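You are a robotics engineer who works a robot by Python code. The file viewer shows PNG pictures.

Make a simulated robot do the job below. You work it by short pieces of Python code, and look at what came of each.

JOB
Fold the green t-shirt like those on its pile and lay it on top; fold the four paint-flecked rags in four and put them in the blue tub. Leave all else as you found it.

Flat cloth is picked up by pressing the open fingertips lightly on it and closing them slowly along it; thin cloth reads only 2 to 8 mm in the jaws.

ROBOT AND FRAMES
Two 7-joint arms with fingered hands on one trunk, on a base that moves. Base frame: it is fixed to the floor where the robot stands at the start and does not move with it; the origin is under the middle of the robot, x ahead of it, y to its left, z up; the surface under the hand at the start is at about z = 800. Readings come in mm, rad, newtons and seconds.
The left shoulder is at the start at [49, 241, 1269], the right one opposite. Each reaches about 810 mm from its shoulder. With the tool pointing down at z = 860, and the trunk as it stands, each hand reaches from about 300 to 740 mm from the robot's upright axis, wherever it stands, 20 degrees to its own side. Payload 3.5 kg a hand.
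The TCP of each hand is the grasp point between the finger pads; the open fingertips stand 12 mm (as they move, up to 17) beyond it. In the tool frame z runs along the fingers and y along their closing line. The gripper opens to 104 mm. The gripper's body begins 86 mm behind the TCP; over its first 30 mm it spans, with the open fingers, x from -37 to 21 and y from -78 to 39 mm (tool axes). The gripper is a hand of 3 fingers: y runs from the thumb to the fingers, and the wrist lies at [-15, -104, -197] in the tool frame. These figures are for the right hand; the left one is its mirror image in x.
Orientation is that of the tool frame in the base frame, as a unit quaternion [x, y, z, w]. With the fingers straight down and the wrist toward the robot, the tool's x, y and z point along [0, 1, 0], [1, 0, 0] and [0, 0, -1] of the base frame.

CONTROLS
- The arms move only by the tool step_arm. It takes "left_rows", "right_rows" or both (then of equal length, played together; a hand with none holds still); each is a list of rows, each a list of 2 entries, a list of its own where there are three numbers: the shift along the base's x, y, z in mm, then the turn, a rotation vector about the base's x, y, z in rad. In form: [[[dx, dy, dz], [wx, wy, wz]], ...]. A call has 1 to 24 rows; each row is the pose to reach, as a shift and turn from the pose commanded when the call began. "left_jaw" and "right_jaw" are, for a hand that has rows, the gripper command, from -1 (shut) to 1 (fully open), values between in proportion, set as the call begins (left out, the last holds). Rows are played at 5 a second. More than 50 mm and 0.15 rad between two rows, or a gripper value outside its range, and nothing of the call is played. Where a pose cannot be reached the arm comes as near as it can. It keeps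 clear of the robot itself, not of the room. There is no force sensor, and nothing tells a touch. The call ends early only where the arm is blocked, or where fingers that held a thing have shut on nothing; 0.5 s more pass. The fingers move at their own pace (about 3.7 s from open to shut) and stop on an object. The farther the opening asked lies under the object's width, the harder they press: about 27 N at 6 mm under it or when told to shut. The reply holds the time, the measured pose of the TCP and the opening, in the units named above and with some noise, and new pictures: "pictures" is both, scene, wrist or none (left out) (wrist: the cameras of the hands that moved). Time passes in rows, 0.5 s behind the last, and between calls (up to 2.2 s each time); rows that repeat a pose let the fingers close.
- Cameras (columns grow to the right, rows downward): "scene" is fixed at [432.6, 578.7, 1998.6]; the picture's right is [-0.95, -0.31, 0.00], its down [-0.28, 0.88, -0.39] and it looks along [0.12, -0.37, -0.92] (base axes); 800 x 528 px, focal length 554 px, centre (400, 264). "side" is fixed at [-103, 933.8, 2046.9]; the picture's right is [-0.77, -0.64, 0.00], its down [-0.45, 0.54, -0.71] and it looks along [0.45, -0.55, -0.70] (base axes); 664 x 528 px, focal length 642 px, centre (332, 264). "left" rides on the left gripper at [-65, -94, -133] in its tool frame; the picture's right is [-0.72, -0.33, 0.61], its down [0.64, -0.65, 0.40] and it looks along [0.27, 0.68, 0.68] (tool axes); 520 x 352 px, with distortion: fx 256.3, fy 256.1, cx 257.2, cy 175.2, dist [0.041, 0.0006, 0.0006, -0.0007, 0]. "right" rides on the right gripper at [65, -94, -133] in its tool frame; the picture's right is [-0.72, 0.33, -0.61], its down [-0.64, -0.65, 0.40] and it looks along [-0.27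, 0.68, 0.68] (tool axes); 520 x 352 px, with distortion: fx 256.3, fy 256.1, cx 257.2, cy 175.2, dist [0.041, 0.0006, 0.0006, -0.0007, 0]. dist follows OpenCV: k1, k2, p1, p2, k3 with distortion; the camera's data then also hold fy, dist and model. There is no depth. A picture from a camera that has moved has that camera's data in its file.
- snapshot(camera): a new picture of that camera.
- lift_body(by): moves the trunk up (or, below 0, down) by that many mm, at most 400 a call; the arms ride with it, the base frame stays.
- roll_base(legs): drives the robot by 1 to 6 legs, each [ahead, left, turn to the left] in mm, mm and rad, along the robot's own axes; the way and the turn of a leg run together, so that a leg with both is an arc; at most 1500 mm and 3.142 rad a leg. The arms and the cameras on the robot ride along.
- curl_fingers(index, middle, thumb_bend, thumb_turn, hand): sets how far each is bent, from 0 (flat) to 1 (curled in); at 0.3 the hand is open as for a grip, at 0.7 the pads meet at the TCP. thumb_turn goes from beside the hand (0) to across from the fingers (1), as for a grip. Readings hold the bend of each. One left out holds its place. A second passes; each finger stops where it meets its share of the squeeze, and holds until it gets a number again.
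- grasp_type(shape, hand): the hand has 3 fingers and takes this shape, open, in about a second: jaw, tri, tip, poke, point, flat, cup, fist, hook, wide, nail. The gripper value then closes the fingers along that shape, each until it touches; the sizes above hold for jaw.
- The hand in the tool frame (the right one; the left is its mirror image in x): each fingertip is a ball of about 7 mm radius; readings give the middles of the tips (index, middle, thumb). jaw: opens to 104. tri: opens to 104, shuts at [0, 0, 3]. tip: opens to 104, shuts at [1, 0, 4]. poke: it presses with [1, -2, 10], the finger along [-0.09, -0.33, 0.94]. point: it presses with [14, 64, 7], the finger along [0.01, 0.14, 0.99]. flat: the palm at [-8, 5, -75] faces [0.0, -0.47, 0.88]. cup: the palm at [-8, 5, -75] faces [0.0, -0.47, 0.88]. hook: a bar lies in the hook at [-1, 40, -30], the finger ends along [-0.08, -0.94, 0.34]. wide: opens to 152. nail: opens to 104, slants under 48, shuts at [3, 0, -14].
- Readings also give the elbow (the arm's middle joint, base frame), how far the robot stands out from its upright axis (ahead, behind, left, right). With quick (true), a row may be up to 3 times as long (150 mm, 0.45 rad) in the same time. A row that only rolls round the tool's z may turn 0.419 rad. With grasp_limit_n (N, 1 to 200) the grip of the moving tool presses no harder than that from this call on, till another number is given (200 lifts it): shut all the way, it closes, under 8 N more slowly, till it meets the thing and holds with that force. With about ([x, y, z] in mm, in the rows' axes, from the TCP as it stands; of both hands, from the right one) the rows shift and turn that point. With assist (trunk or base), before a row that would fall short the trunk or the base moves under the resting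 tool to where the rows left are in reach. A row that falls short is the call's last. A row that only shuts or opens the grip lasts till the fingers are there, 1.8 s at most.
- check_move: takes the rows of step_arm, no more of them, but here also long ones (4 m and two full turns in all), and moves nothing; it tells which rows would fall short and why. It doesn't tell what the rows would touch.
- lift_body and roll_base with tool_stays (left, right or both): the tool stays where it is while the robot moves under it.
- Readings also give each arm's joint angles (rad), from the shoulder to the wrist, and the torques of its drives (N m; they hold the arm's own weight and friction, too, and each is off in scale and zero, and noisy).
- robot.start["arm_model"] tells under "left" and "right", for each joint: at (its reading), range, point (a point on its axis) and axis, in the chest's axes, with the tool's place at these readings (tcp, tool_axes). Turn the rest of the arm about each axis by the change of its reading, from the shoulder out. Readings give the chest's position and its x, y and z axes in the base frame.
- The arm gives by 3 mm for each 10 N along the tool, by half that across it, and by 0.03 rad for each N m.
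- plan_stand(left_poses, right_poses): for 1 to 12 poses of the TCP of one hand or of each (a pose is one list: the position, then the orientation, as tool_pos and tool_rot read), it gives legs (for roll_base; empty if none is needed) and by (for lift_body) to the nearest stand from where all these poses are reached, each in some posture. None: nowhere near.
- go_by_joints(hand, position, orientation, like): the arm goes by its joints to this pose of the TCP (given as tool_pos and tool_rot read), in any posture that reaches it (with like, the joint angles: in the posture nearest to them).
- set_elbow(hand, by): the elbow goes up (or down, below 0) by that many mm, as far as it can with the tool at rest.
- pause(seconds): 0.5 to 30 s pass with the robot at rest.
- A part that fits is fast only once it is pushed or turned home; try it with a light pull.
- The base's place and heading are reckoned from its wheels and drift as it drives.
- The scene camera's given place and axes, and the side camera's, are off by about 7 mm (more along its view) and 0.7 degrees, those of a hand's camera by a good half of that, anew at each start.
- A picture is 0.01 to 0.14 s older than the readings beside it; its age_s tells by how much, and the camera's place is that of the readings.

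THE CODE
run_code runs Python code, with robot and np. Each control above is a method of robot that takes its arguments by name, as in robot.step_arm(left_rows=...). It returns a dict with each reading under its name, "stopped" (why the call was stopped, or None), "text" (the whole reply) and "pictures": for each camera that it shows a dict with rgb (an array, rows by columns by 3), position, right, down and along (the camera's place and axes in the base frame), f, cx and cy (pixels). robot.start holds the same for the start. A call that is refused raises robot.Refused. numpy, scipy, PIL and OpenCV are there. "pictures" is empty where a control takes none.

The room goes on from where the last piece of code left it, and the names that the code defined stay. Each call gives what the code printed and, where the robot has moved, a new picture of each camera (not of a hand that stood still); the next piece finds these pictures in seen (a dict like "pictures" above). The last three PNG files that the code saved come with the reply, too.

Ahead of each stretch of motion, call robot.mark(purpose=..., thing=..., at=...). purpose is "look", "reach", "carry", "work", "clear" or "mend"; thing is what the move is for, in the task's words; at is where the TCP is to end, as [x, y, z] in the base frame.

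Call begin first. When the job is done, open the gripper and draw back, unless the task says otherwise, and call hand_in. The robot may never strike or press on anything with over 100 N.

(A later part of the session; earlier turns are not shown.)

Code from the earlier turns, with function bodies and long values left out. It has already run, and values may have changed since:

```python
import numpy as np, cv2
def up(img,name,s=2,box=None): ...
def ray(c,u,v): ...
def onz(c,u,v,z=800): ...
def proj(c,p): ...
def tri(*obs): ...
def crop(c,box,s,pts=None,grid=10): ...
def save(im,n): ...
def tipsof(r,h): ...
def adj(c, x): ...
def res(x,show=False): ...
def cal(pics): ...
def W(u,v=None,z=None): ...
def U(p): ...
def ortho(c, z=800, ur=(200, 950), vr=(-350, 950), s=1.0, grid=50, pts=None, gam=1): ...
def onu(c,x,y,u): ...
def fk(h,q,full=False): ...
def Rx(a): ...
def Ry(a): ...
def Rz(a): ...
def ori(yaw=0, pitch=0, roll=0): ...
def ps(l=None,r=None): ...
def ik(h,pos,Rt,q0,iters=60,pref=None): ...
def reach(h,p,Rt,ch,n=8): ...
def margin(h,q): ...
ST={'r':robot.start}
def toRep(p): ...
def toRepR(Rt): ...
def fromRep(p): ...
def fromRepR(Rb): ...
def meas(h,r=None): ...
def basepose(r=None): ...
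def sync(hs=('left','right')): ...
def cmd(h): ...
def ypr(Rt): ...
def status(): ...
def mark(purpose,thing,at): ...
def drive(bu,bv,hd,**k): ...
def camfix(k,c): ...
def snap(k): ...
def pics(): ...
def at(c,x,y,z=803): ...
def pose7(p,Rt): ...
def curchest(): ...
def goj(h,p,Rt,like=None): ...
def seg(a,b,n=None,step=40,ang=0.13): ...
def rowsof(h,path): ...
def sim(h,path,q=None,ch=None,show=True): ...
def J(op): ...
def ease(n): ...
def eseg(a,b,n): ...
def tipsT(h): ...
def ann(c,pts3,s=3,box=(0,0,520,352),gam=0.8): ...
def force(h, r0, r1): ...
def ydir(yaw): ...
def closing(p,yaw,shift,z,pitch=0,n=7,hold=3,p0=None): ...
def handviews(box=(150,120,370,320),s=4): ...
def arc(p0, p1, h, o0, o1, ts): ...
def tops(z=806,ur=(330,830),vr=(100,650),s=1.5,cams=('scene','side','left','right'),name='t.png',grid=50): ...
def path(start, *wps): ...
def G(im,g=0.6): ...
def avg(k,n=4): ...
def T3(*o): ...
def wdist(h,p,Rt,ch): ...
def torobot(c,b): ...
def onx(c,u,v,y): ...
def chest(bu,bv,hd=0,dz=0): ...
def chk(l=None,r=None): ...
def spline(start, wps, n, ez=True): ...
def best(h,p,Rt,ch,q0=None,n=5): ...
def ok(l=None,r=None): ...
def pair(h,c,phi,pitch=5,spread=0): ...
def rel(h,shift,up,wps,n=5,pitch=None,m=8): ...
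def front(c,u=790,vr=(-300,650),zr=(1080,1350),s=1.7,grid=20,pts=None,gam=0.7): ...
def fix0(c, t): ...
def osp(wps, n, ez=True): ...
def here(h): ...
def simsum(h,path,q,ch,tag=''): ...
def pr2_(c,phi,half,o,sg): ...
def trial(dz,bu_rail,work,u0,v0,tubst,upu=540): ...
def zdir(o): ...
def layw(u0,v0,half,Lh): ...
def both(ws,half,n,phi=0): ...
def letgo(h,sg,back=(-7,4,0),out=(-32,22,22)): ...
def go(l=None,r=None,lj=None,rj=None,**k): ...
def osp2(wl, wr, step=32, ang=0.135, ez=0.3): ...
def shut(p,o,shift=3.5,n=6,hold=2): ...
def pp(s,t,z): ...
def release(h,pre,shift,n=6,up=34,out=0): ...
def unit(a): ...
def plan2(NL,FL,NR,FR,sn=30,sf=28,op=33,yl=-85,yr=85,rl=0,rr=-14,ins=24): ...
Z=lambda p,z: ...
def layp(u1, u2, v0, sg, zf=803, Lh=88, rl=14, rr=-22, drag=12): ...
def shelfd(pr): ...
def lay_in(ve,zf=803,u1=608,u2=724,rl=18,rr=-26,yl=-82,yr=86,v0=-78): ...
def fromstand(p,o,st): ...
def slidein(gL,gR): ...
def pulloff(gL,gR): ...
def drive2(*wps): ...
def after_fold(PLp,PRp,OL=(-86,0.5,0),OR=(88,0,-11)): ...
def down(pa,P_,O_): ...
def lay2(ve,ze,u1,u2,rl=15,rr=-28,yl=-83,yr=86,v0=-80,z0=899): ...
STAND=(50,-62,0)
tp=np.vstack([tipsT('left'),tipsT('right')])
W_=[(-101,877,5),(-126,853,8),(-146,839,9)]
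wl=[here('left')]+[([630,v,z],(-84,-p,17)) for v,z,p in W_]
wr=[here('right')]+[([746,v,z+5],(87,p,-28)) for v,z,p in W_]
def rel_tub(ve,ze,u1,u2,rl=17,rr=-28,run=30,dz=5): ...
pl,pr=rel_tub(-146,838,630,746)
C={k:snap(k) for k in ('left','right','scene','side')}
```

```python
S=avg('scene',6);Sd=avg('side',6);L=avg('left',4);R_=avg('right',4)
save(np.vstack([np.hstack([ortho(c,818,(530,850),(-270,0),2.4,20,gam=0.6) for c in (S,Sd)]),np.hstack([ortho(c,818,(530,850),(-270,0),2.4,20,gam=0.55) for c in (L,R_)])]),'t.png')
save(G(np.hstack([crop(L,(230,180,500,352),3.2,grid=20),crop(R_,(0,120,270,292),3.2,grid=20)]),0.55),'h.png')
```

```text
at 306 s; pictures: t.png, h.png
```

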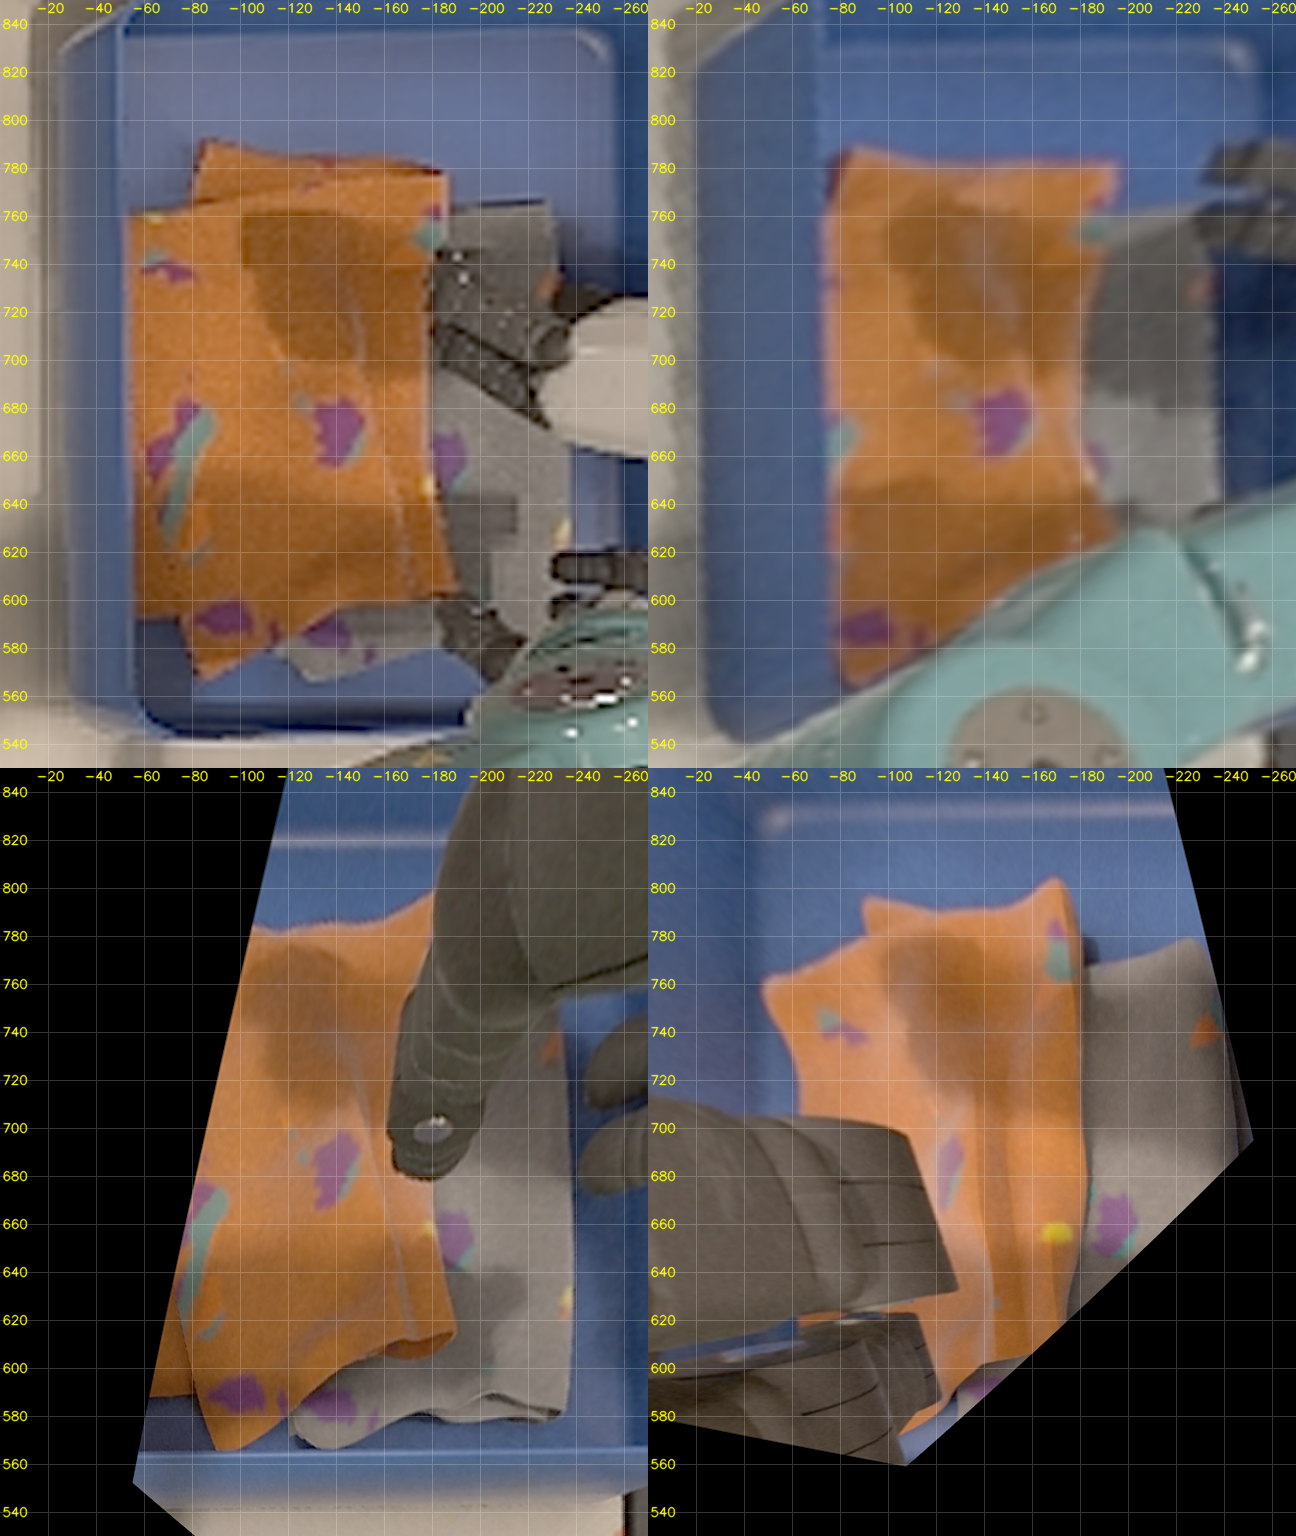

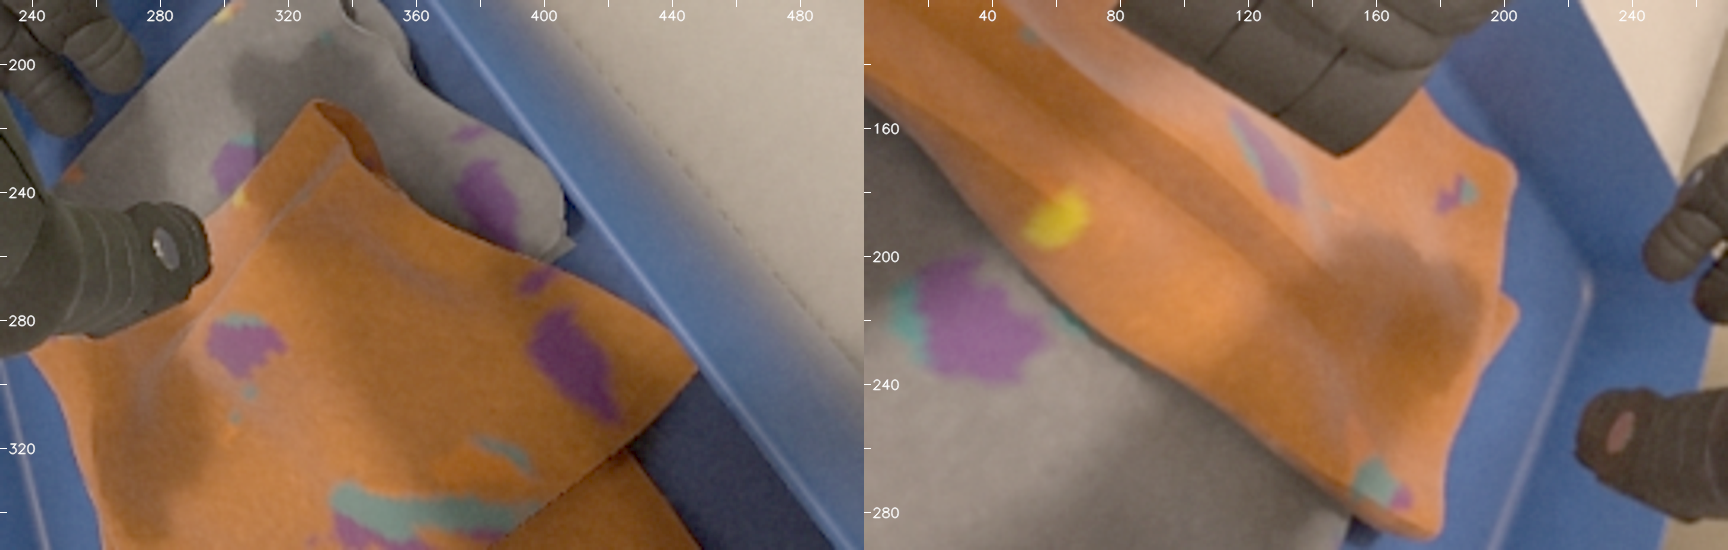

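```python
OP=(84,-14,-22);tipo=np.array([14,64,7.])
def tcp_for(tip,o): return np.array(tip,float)-ori(*o)@tipo
t0=np.array([688,-72,804.]);t1=np.array([701,-94,805.])
wr=[here('right'),(tcp_for(t0+[0,-4,80],OP),OP),(tcp_for(t0+[0,0,22],OP),OP)]
wl=[here('left'),([580,-70,945],(-72,0,10)),([565,10,960],(-60,0,5))]
pl,pr=osp2(wl,wr,step=28)
push=path(pr[-1],(tcp_for(t0,OP),ori(*OP),3),(tcp_for(t1,OP),ori(*OP),6))
print(len(pl),ok(pl,pr+push),shelfd(pr+push),[p[0].round() for p in push[2::6]])
simsum('right',pr+push,None,curchest());simsum('left',pl,None,curchest())
print('cam',(push[2][0]+push[2][1]@np.array([65,-94,-133])).round())
```

```text
6 True 64 [array([ 692., -132.,  831.]), array([ 705., -154.,  832.])]
 right err 0 margin 0.59 at 8 / 15 [ 1.34  0.19 -1.42  0.87  1.35 -0.88 -1.01] end [ 1.34  0.19 -1.39  0.78  1.4  -0.89 -1.13] elbow zmin [ 396. -329. 1095.]
 left err 0 margin 0.55 at 0 / 6 [ 1.56  0.15 -1.59  1.35  1.31 -0.87 -0.22] end [ 1.57  0.65 -1.53  1.8   1.29 -0.92  0.14] elbow zmin [ 416.  199. 1155.]
cam [ 576. -187.  950.]
at 306 s; pictures: scene, side
```

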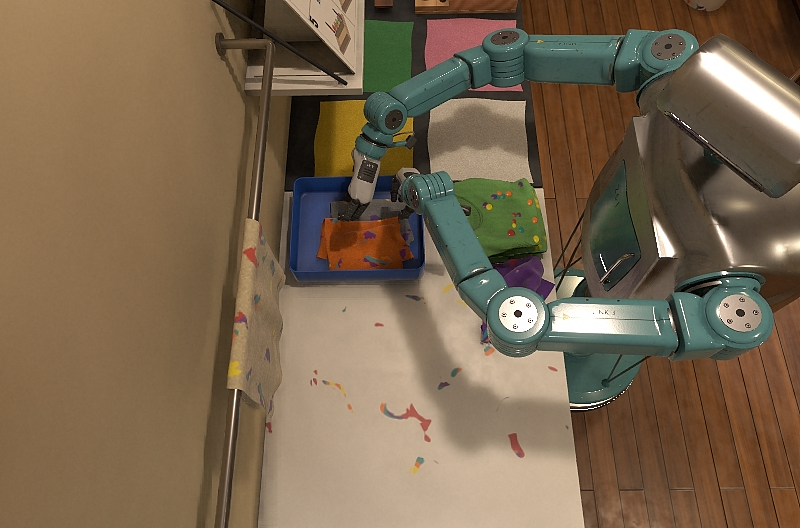

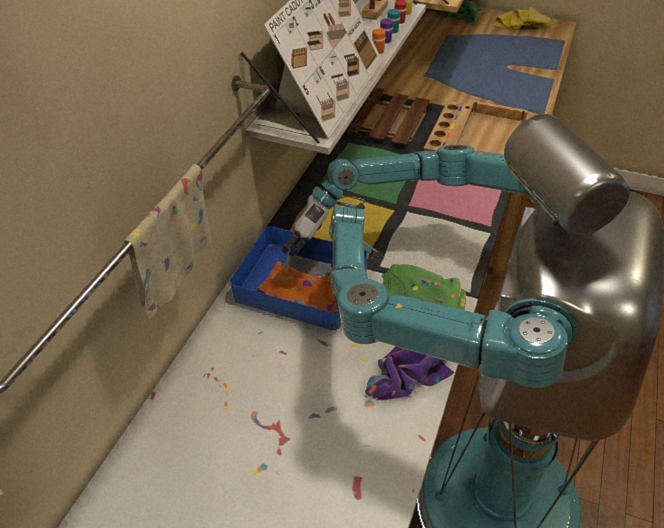

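```python
mark('mend','orange paint-flecked rag',tcp_for(t1,OP))
r=robot.grasp_type(shape='point',hand='right');ST['r']=r
print(r['right_fingertips'],r['right_shape'])
def go_nojaw(l,r_): return go(l,r_)
go(pl,pr);status();print(tipsT('right').round(1),ST['r']['right_shape'])
R_=avg('right',3);S=avg('scene',3);L=avg('left',3)
tp=tipsT('right')
save(np.hstack([ortho(c,812,(530,850),(-270,0),2.0,20,gam=0.55,pts=[tp[0]]) for c in (S,R_,L)]),'t.png')
save(G(crop(R_,(60,40,400,300),3.5,grid=20),0.55),'h.png')
```

```text
[[13.9, 63.5, -0.8], [-9.3, -8.3, -50.4], [18.9, 33.0, -26.8]] point
t 309.3 stopped: None base [ 47.4 -58.   -0.3] chest [  95.  -57. 1202.] bow 7.5
  left [565.3   9.9 959.7] [-59.9   0.2   5. ] cmd [565.  10. 960.] open 30.0 q [ 1.55  0.65 -1.51  1.8   1.28 -0.93  0.13] elb [ 371.  342. 1163.]
  right [ 692.2 -132.   853.1] [ 84.  -13.9 -22.1] cmd [ 692.1 -132.   852.9] open 96.0 q [ 1.36  0.22 -1.39  0.93  1.32 -0.93 -0.98] elb [ 398. -336. 1103.]
[[ 685.3  -71.1  833.6]
 [ 681.  -123.6  909.4]
 [ 668.8  -95.   863.3]] point
at 309 s; pictures: scene, right, left, side, t.png, h.png
```

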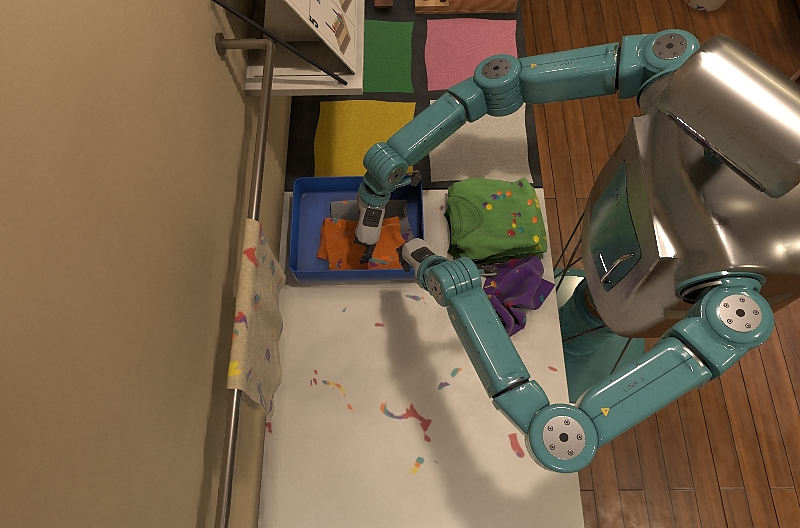

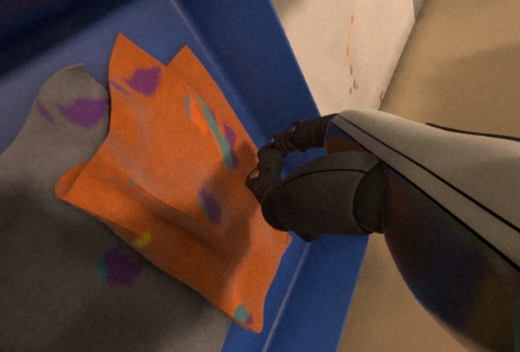

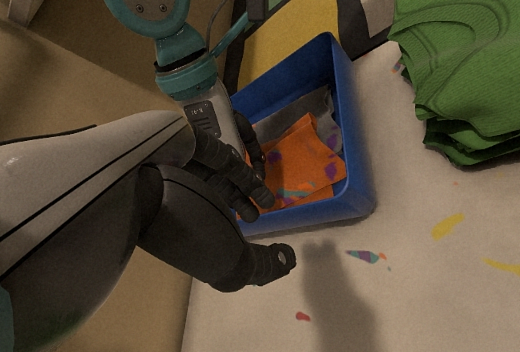

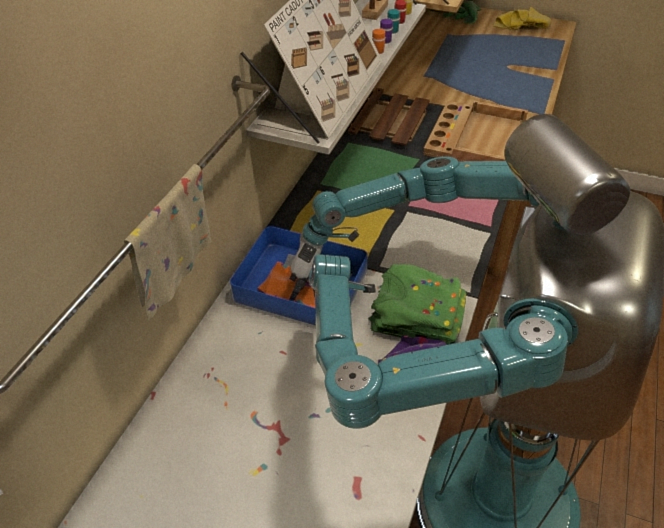

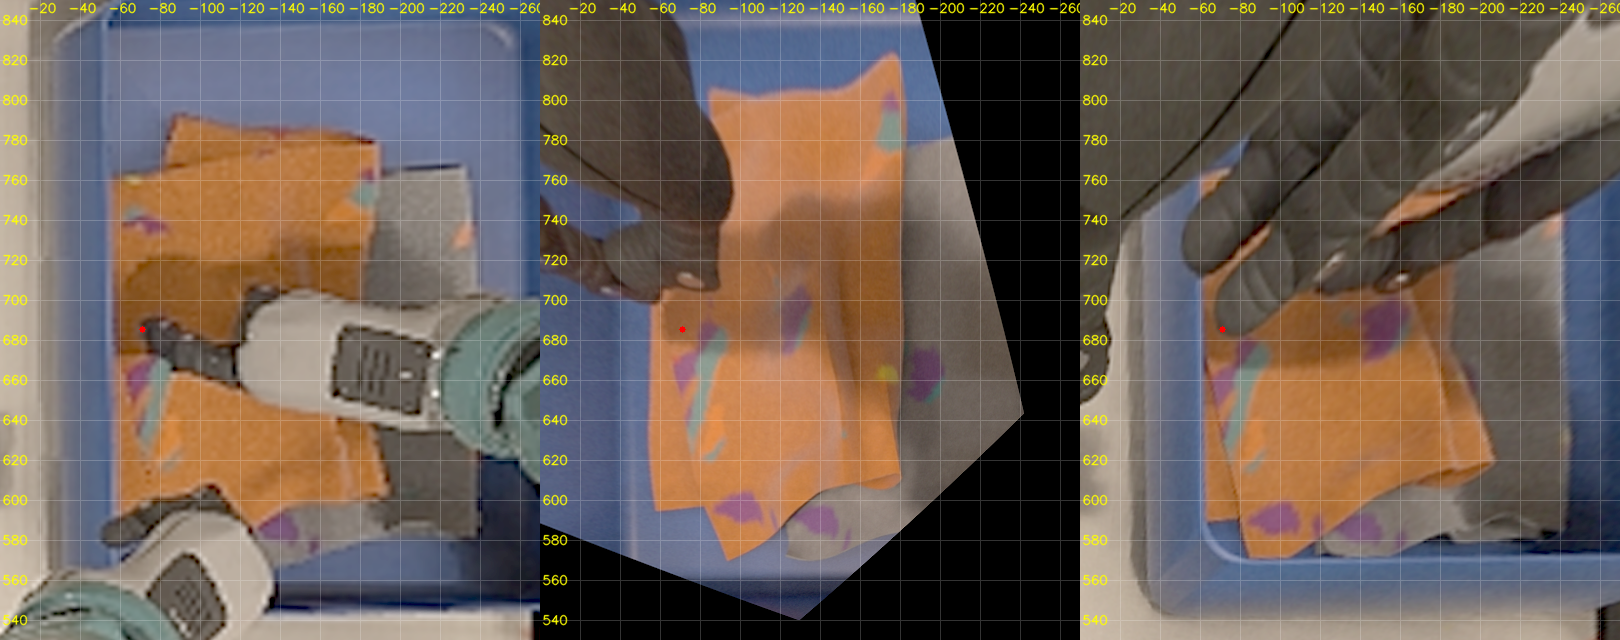

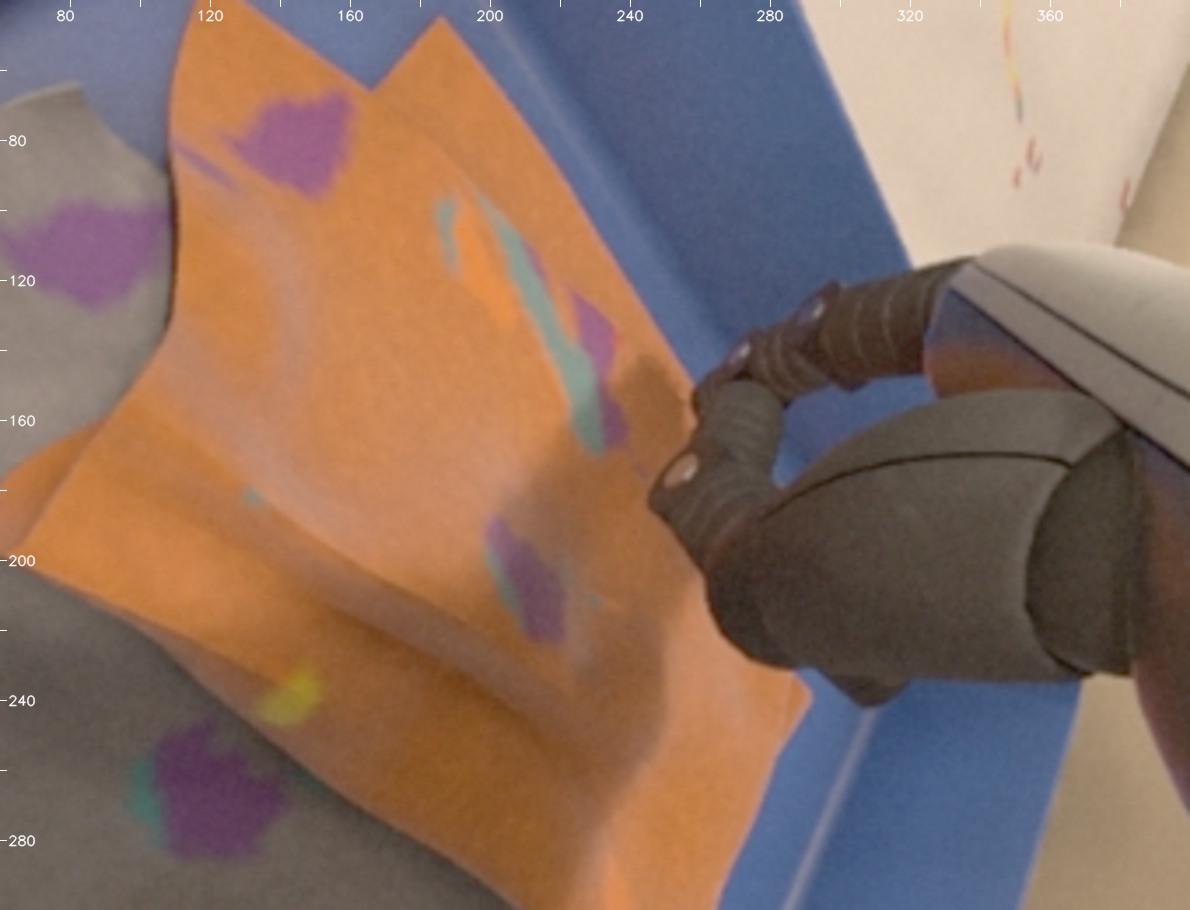

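```python
tc=np.array([13.9,63.5,-0.8])
def tcp_c(c,o): return np.array(c,float)-ori(*o)@tc
c0=np.array([698,-68,810.]);c1=np.array([710,-90,811.])
push=path(cmd('right'),(tcp_c(c0+[0,0,8],OP),ori(*OP),2),(tcp_c(c0,OP),ori(*OP),2),(tcp_c(c1,OP),ori(*OP),7))
go(None,push);status();print(tipsT('right').round(1))
R_=avg('right',3);S=avg('scene',3);L=avg('left',3)
tp=tipsT('right')
save(np.hstack([ortho(c,812,(530,850),(-270,0),2.0,20,gam=0.55,pts=[tp[0]]) for c in (S,R_,L)]),'t.png')
save(G(crop(R_,(40,0,400,330),3,grid=20),0.55),'h.png')
```

```text
t 312.0 stopped: None base [ 47.4 -58.   -0.3] chest [  94.  -57. 1202.] bow 7.5
  left [564.8   9.8 960.2] [-59.9   0.2   5. ] cmd [565.  10. 960.] open 30.0 q [ 1.55  0.65 -1.51  1.8   1.28 -0.93  0.13] elb [ 371.  342. 1163.]
  right [ 716.7 -150.3  832. ] [ 84.1 -13.6 -22.1] cmd [ 716.8 -151.6  830.7] open 0.0 q [ 1.34  0.11 -1.31  0.62  1.41 -0.9  -1.24] elb [ 398. -306. 1098.]
[[ 711.4  -89.1  812.7]
 [ 705.5 -142.1  888.4]
 [ 693.3 -113.3  842.4]]
at 312 s; pictures: scene, right, side, t.png, h.png
```

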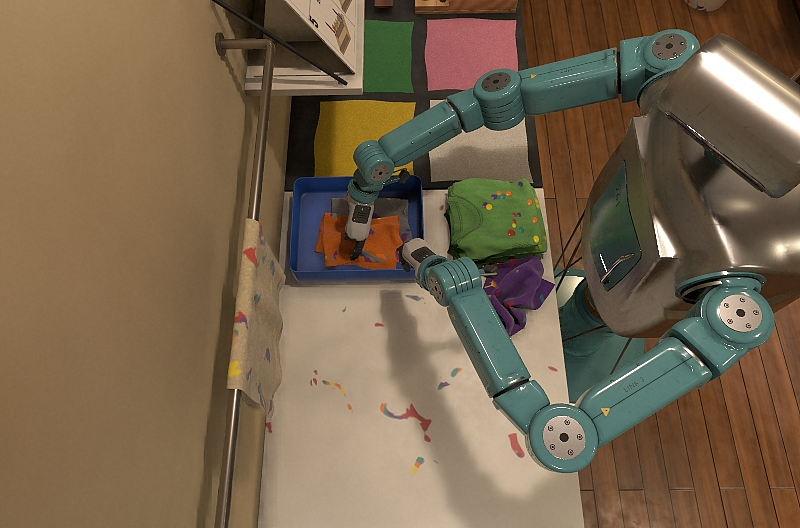

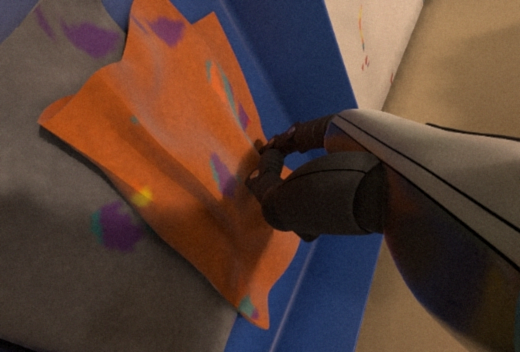

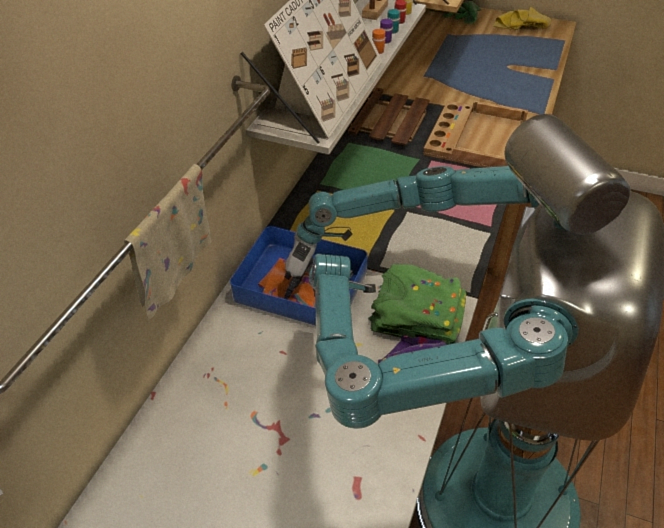

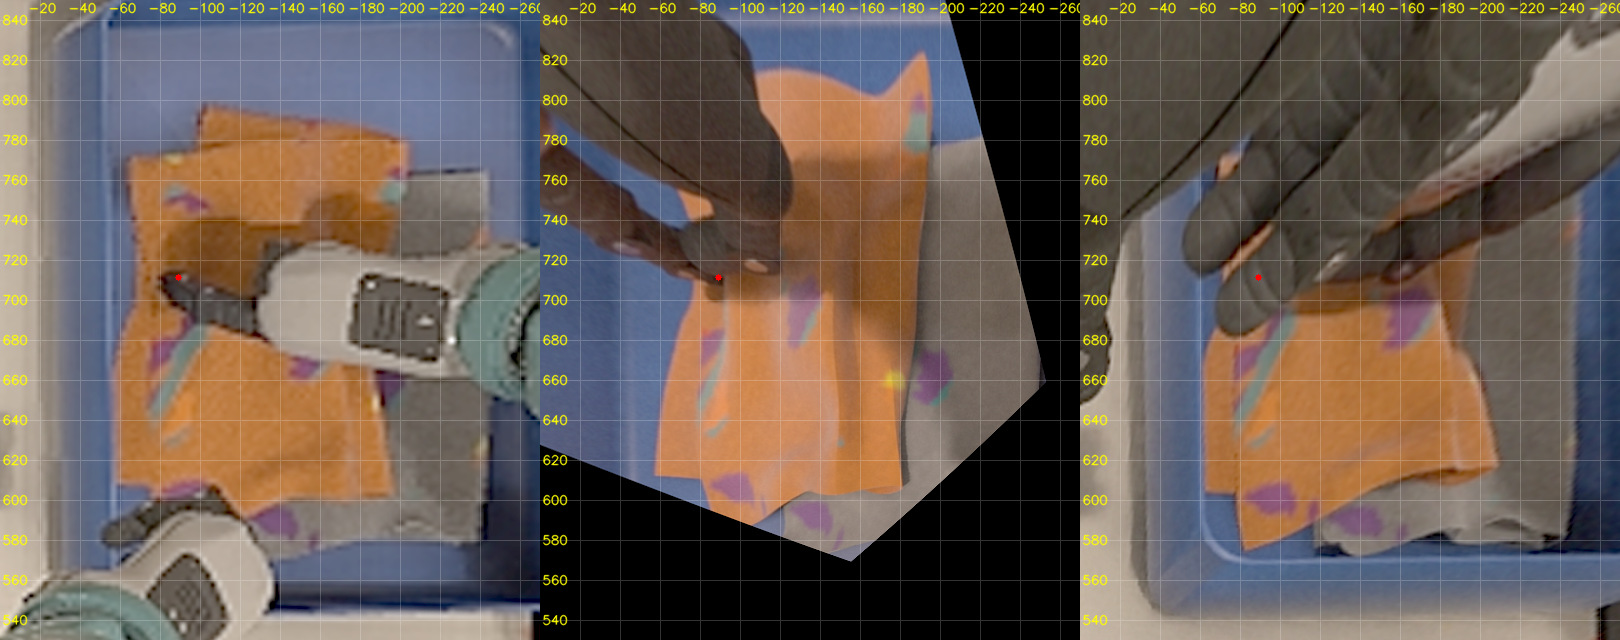

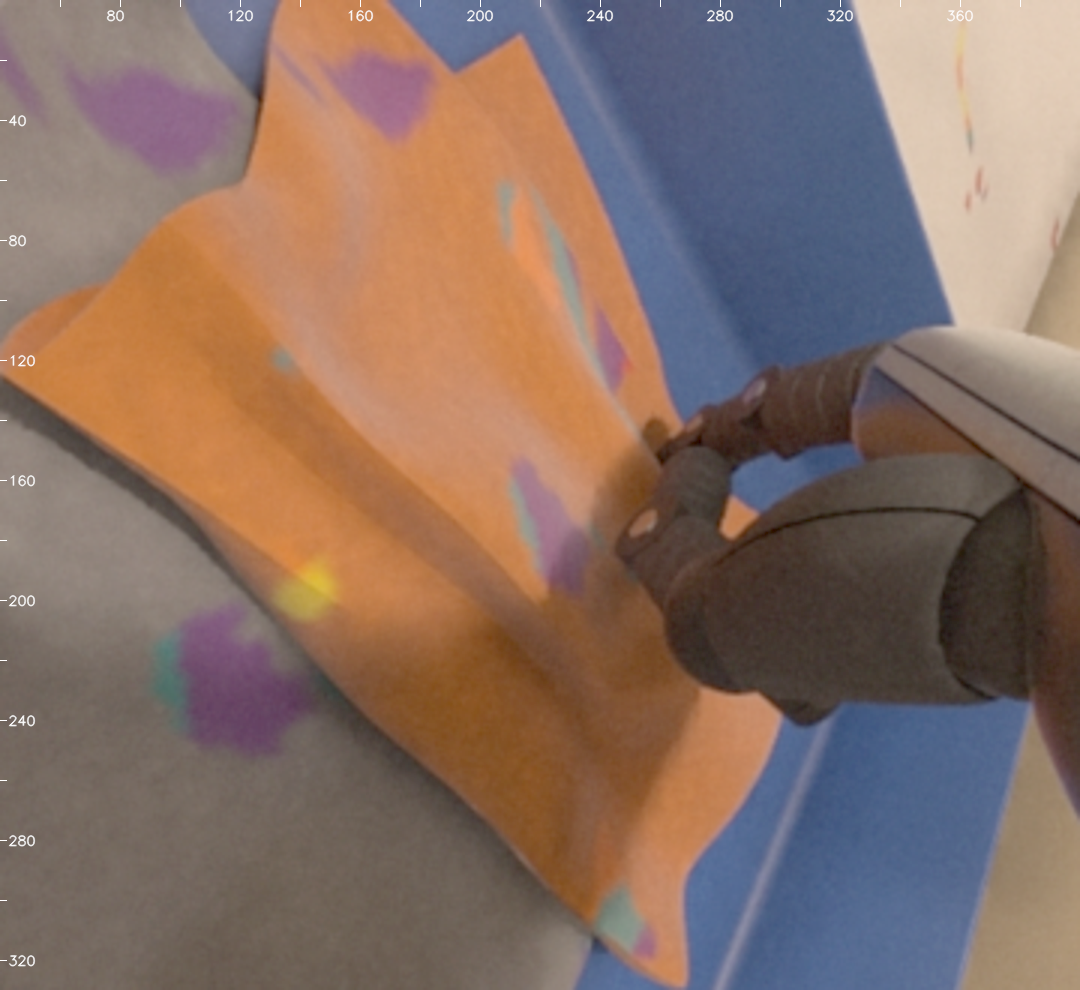

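```python
OLp=(-82,-12,6);PLp=np.array([597,-93,815.])
mark('mend','orange paint-flecked rag',PLp)
p=cmd('right')[0]
wr=[here('right'),(p+[-2,0,35],OP),([690,-190,915],(72,0,-18)),([660,-235,935],(55,10,-8))]
wl=[here('left'),([570,0,955],(-63,-1,5)),([588,-55,915],(-76,-8,6)),(Z(PLp,868),OLp)]
pl,pr=osp2(wl,wr,step=28)
print(len(pl),ok(pl,pr),shelfd(pr));simsum('left',pl+seg(pl[-1],(PLp,ori(*OLp))),None,curchest());simsum('right',pr,None,curchest())
print('rcam',[(p+R@np.array([65,-94,-133])).round() for p,R in pr[::3]])
```

```text
9 True 64
 left err 0 margin 0.45 at 10 / 11 [ 1.37  0.05 -1.61  0.95  1.49 -0.91 -0.6 ] end [ 1.37  0.05 -1.61  0.95  1.49 -0.91 -0.6 ] elbow zmin [ 402.  168. 1101.]
 right err 0 margin 0.54 at 0 / 9 [ 1.36  0.14 -1.32  0.69  1.4  -0.93 -1.19] end [ 1.25  0.75 -1.15  1.47  1.41 -0.81 -0.42] elbow zmin [ 331. -484. 1104.]
rcam [array([ 600., -207.,  967.]), array([ 578., -232., 1013.]), array([ 542., -267., 1033.])]
at 312 s; pictures: scene, side
```

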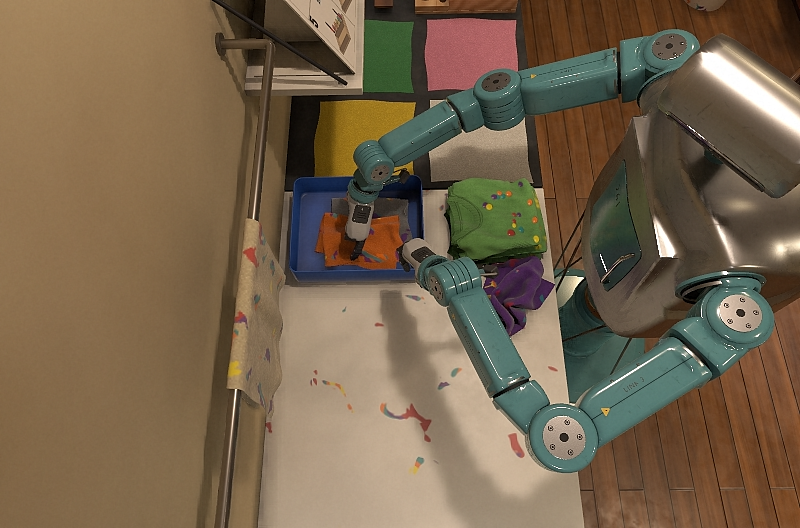

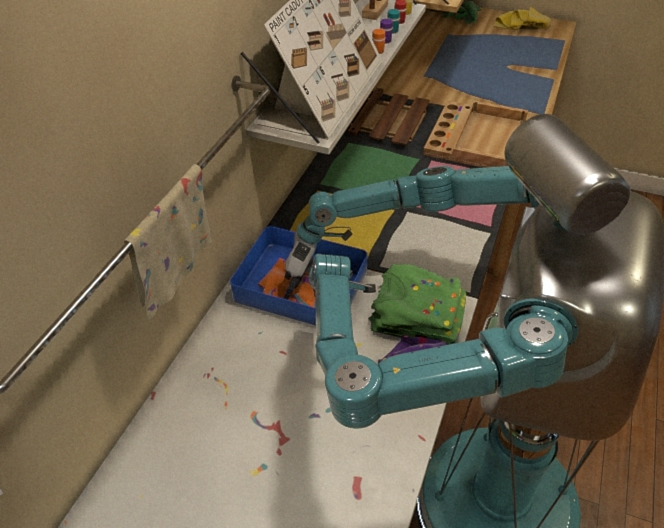

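```python
go(pl,pr)
r=robot.grasp_type(shape='jaw',hand='right');ST['r']=r;status()
R_=avg('right',3);S=avg('scene',3);L=avg('left',3)
tp=np.array([PLp+ori(*OLp)@np.array(t) for t in ST['r']['left_fingertips']]);print(tp.round(1))
save(np.hstack([ortho(c,808,(530,850),(-270,0),2.0,20,gam=0.55,pts=tp) for c in (S,R_,L)]),'t.png')
save(G(crop(L,(150,90,450,352),3.5,grid=20),0.55),'h.png')
```

```text
t 315.2 stopped: None base [ 47.4 -58.   -0.3] chest [  95.  -57. 1201.] bow 7.5
  left [596.6 -92.8 867.8] [-82.1 -12.    6.1] cmd [597. -93. 868.] open 30.0 q [ 1.47  0.1  -1.58  1.08  1.5  -0.99 -0.52] elb [ 411.  184. 1128.]
  right [ 660.1 -234.7  935.9] [55.3 10.  -8.2] cmd [ 660. -235.  935.] open 94.1 q [ 1.29  0.76 -1.22  1.48  1.44 -0.78 -0.42] elb [ 333. -487. 1112.]
[[ 594.  -112.9  805.7]
 [ 611.7 -111.2  807.8]
 [ 594.   -71.3  816.8]]
at 316 s; pictures: scene, right, left, side, t.png, h.png
```

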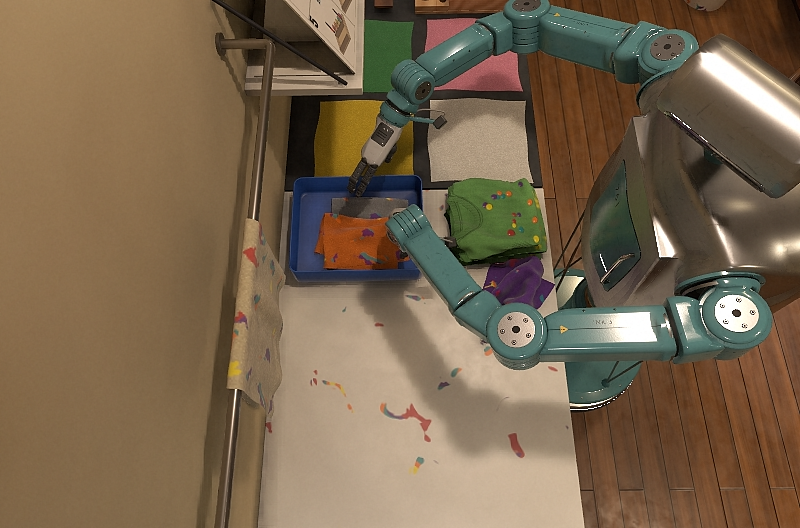

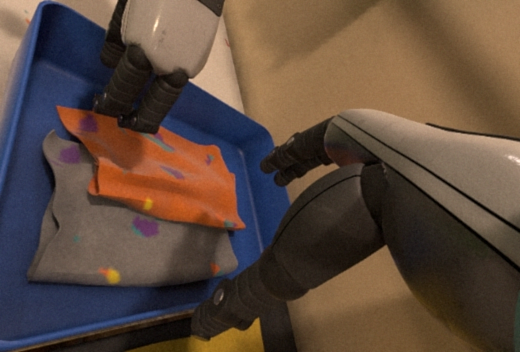

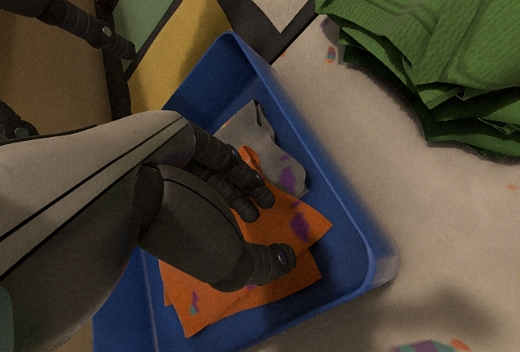

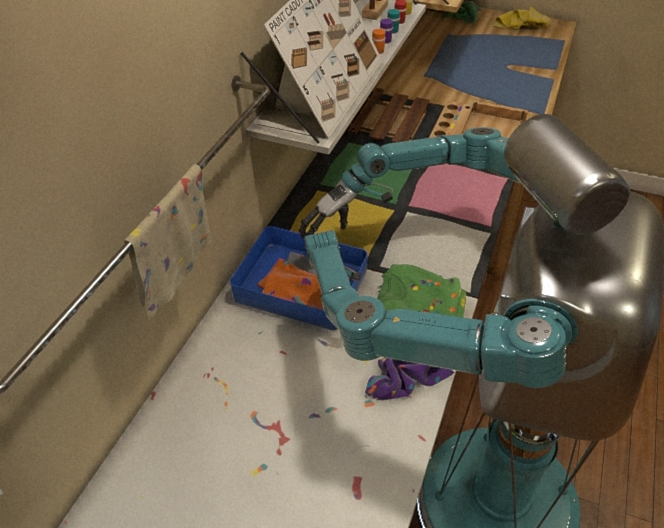

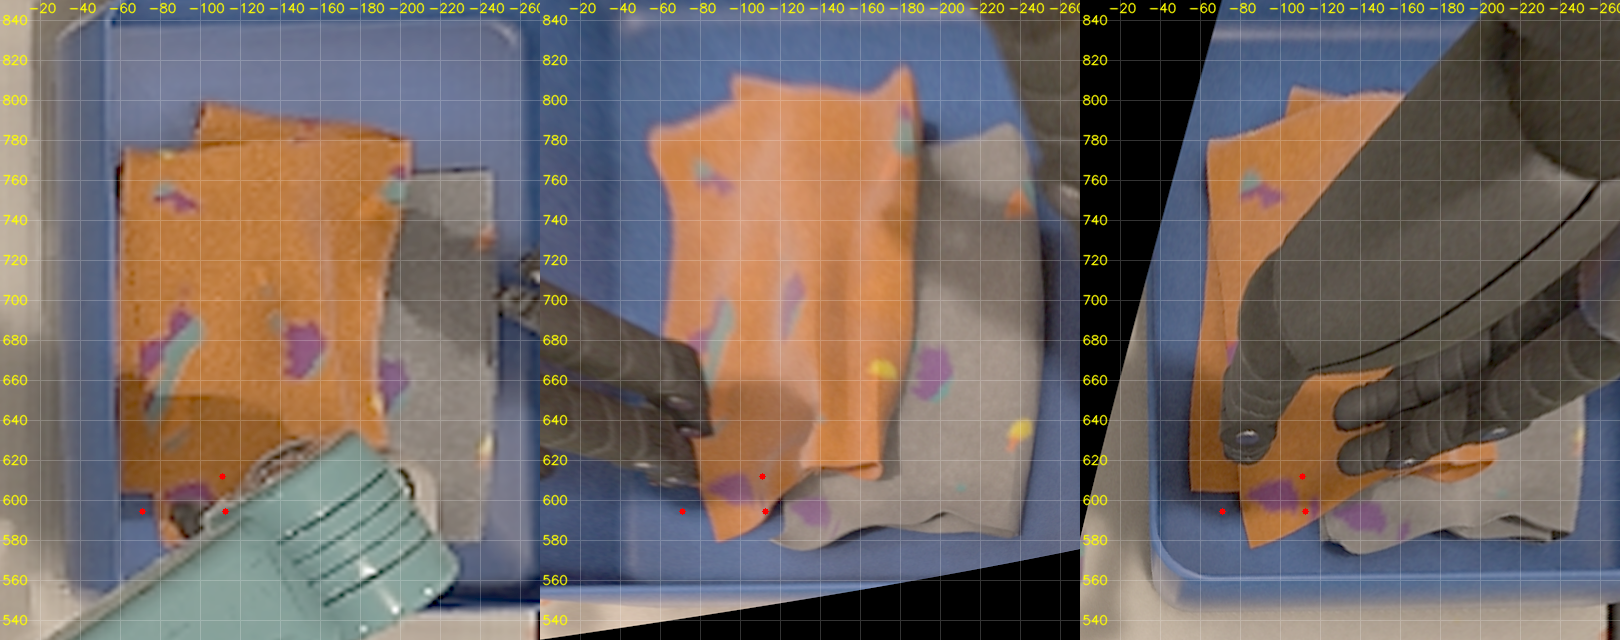

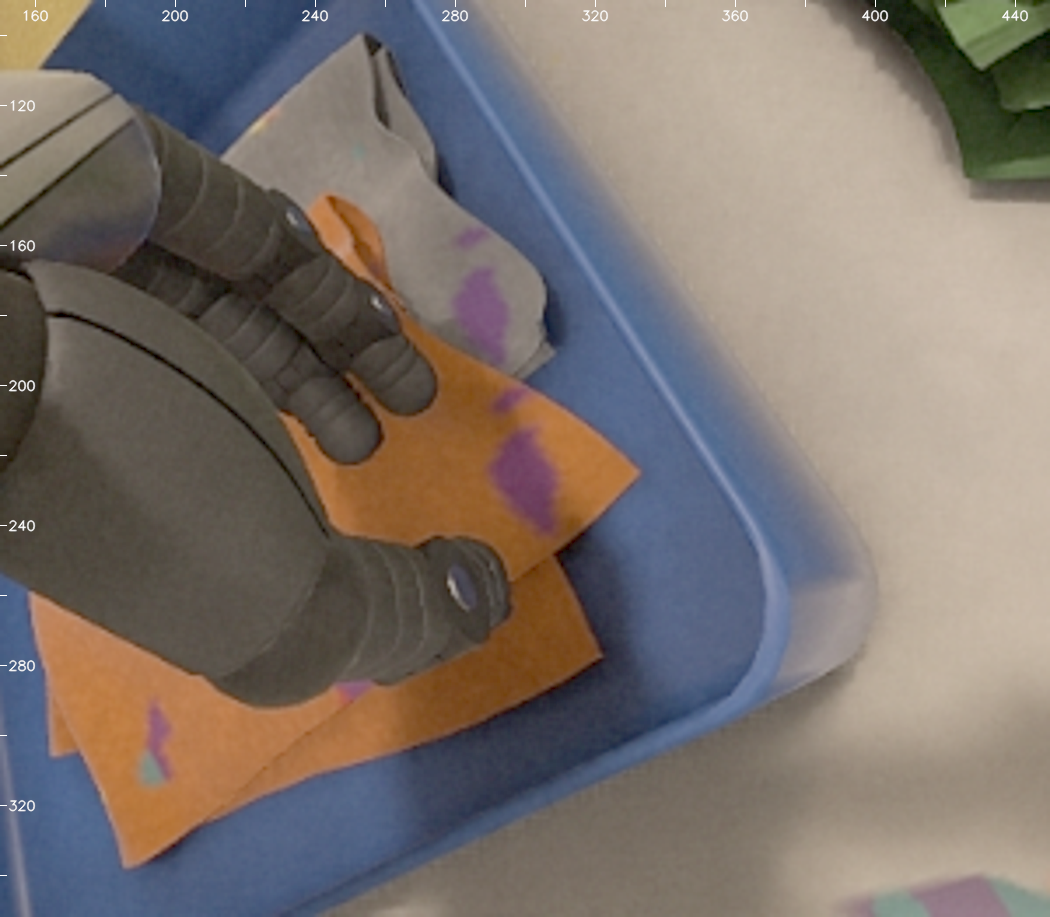

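```python
OLp=(-80,-1,3);PLp=np.array([596,-94,814.])
pl=path(cmd('left'),(Z(PLp,828),ori(*OLp),3),(PLp,ori(*OLp),3))
go(pl,None);status();print(tipsT('left').round(1))
A=snap('left')
cl=shut(PLp,OLp,10,6,2)
go(cl,None,0);B=snap('left')
go(seg(cl[-1],(cl[-1][0]+[12,-4,45],cl[-1][1]),4));status()
L=snap('left');R_=snap('right')
save(G(np.vstack([np.hstack([crop(A,(180,130,420,330),3,grid=0),crop(B,(180,130,420,330),3,grid=0)]),np.hstack([crop(L,(180,130,420,330),3,grid=0),crop(R_,(10,60,250,260),3,grid=0)])]),0.55),'h.png')
```

```text
t 320.0 stopped: None base [ 47.4 -58.   -0.3] chest [  94.  -57. 1202.] bow 7.5
  left [596.5 -95.  817.7] [-79.9  -0.7   3.3] cmd [596. -94. 814.] open 29.8 q [ 1.29  0.16 -1.49  1.04  1.55 -0.81 -0.67] elb [ 395.  202. 1080.]
  right [ 659.7 -234.8  936. ] [55.3 10.  -8.2] cmd [ 660. -235.  935.] open 96.0 q [ 1.29  0.76 -1.22  1.48  1.44 -0.78 -0.42] elb [ 333. -487. 1112.]
[[ 594.  -115.8  813.3]
 [ 611.4 -112.9  815.6]
 [ 592.7  -73.5  815.2]]
t 323.9 stopped: None base [ 47.4 -58.   -0.3] chest [  95.  -57. 1202.] bow 7.5
  left [ 609.6 -107.6  859.3] [-79.9  -1.1   3.1] cmd [ 609.7 -107.8  859. ] open 0.0 q [ 1.38  0.12 -1.48  1.01  1.59 -0.88 -0.65] elb [ 403.  190. 1104.]
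  right [ 660.  -234.8  935.9] [55.3 10.  -8.2] cmd [ 660. -235.  935.] open 96.0 q [ 1.29  0.76 -1.22  1.48  1.44 -0.78 -0.42] elb [ 333. -487. 1113.]
at 324 s; pictures: scene, left, side, h.png
```

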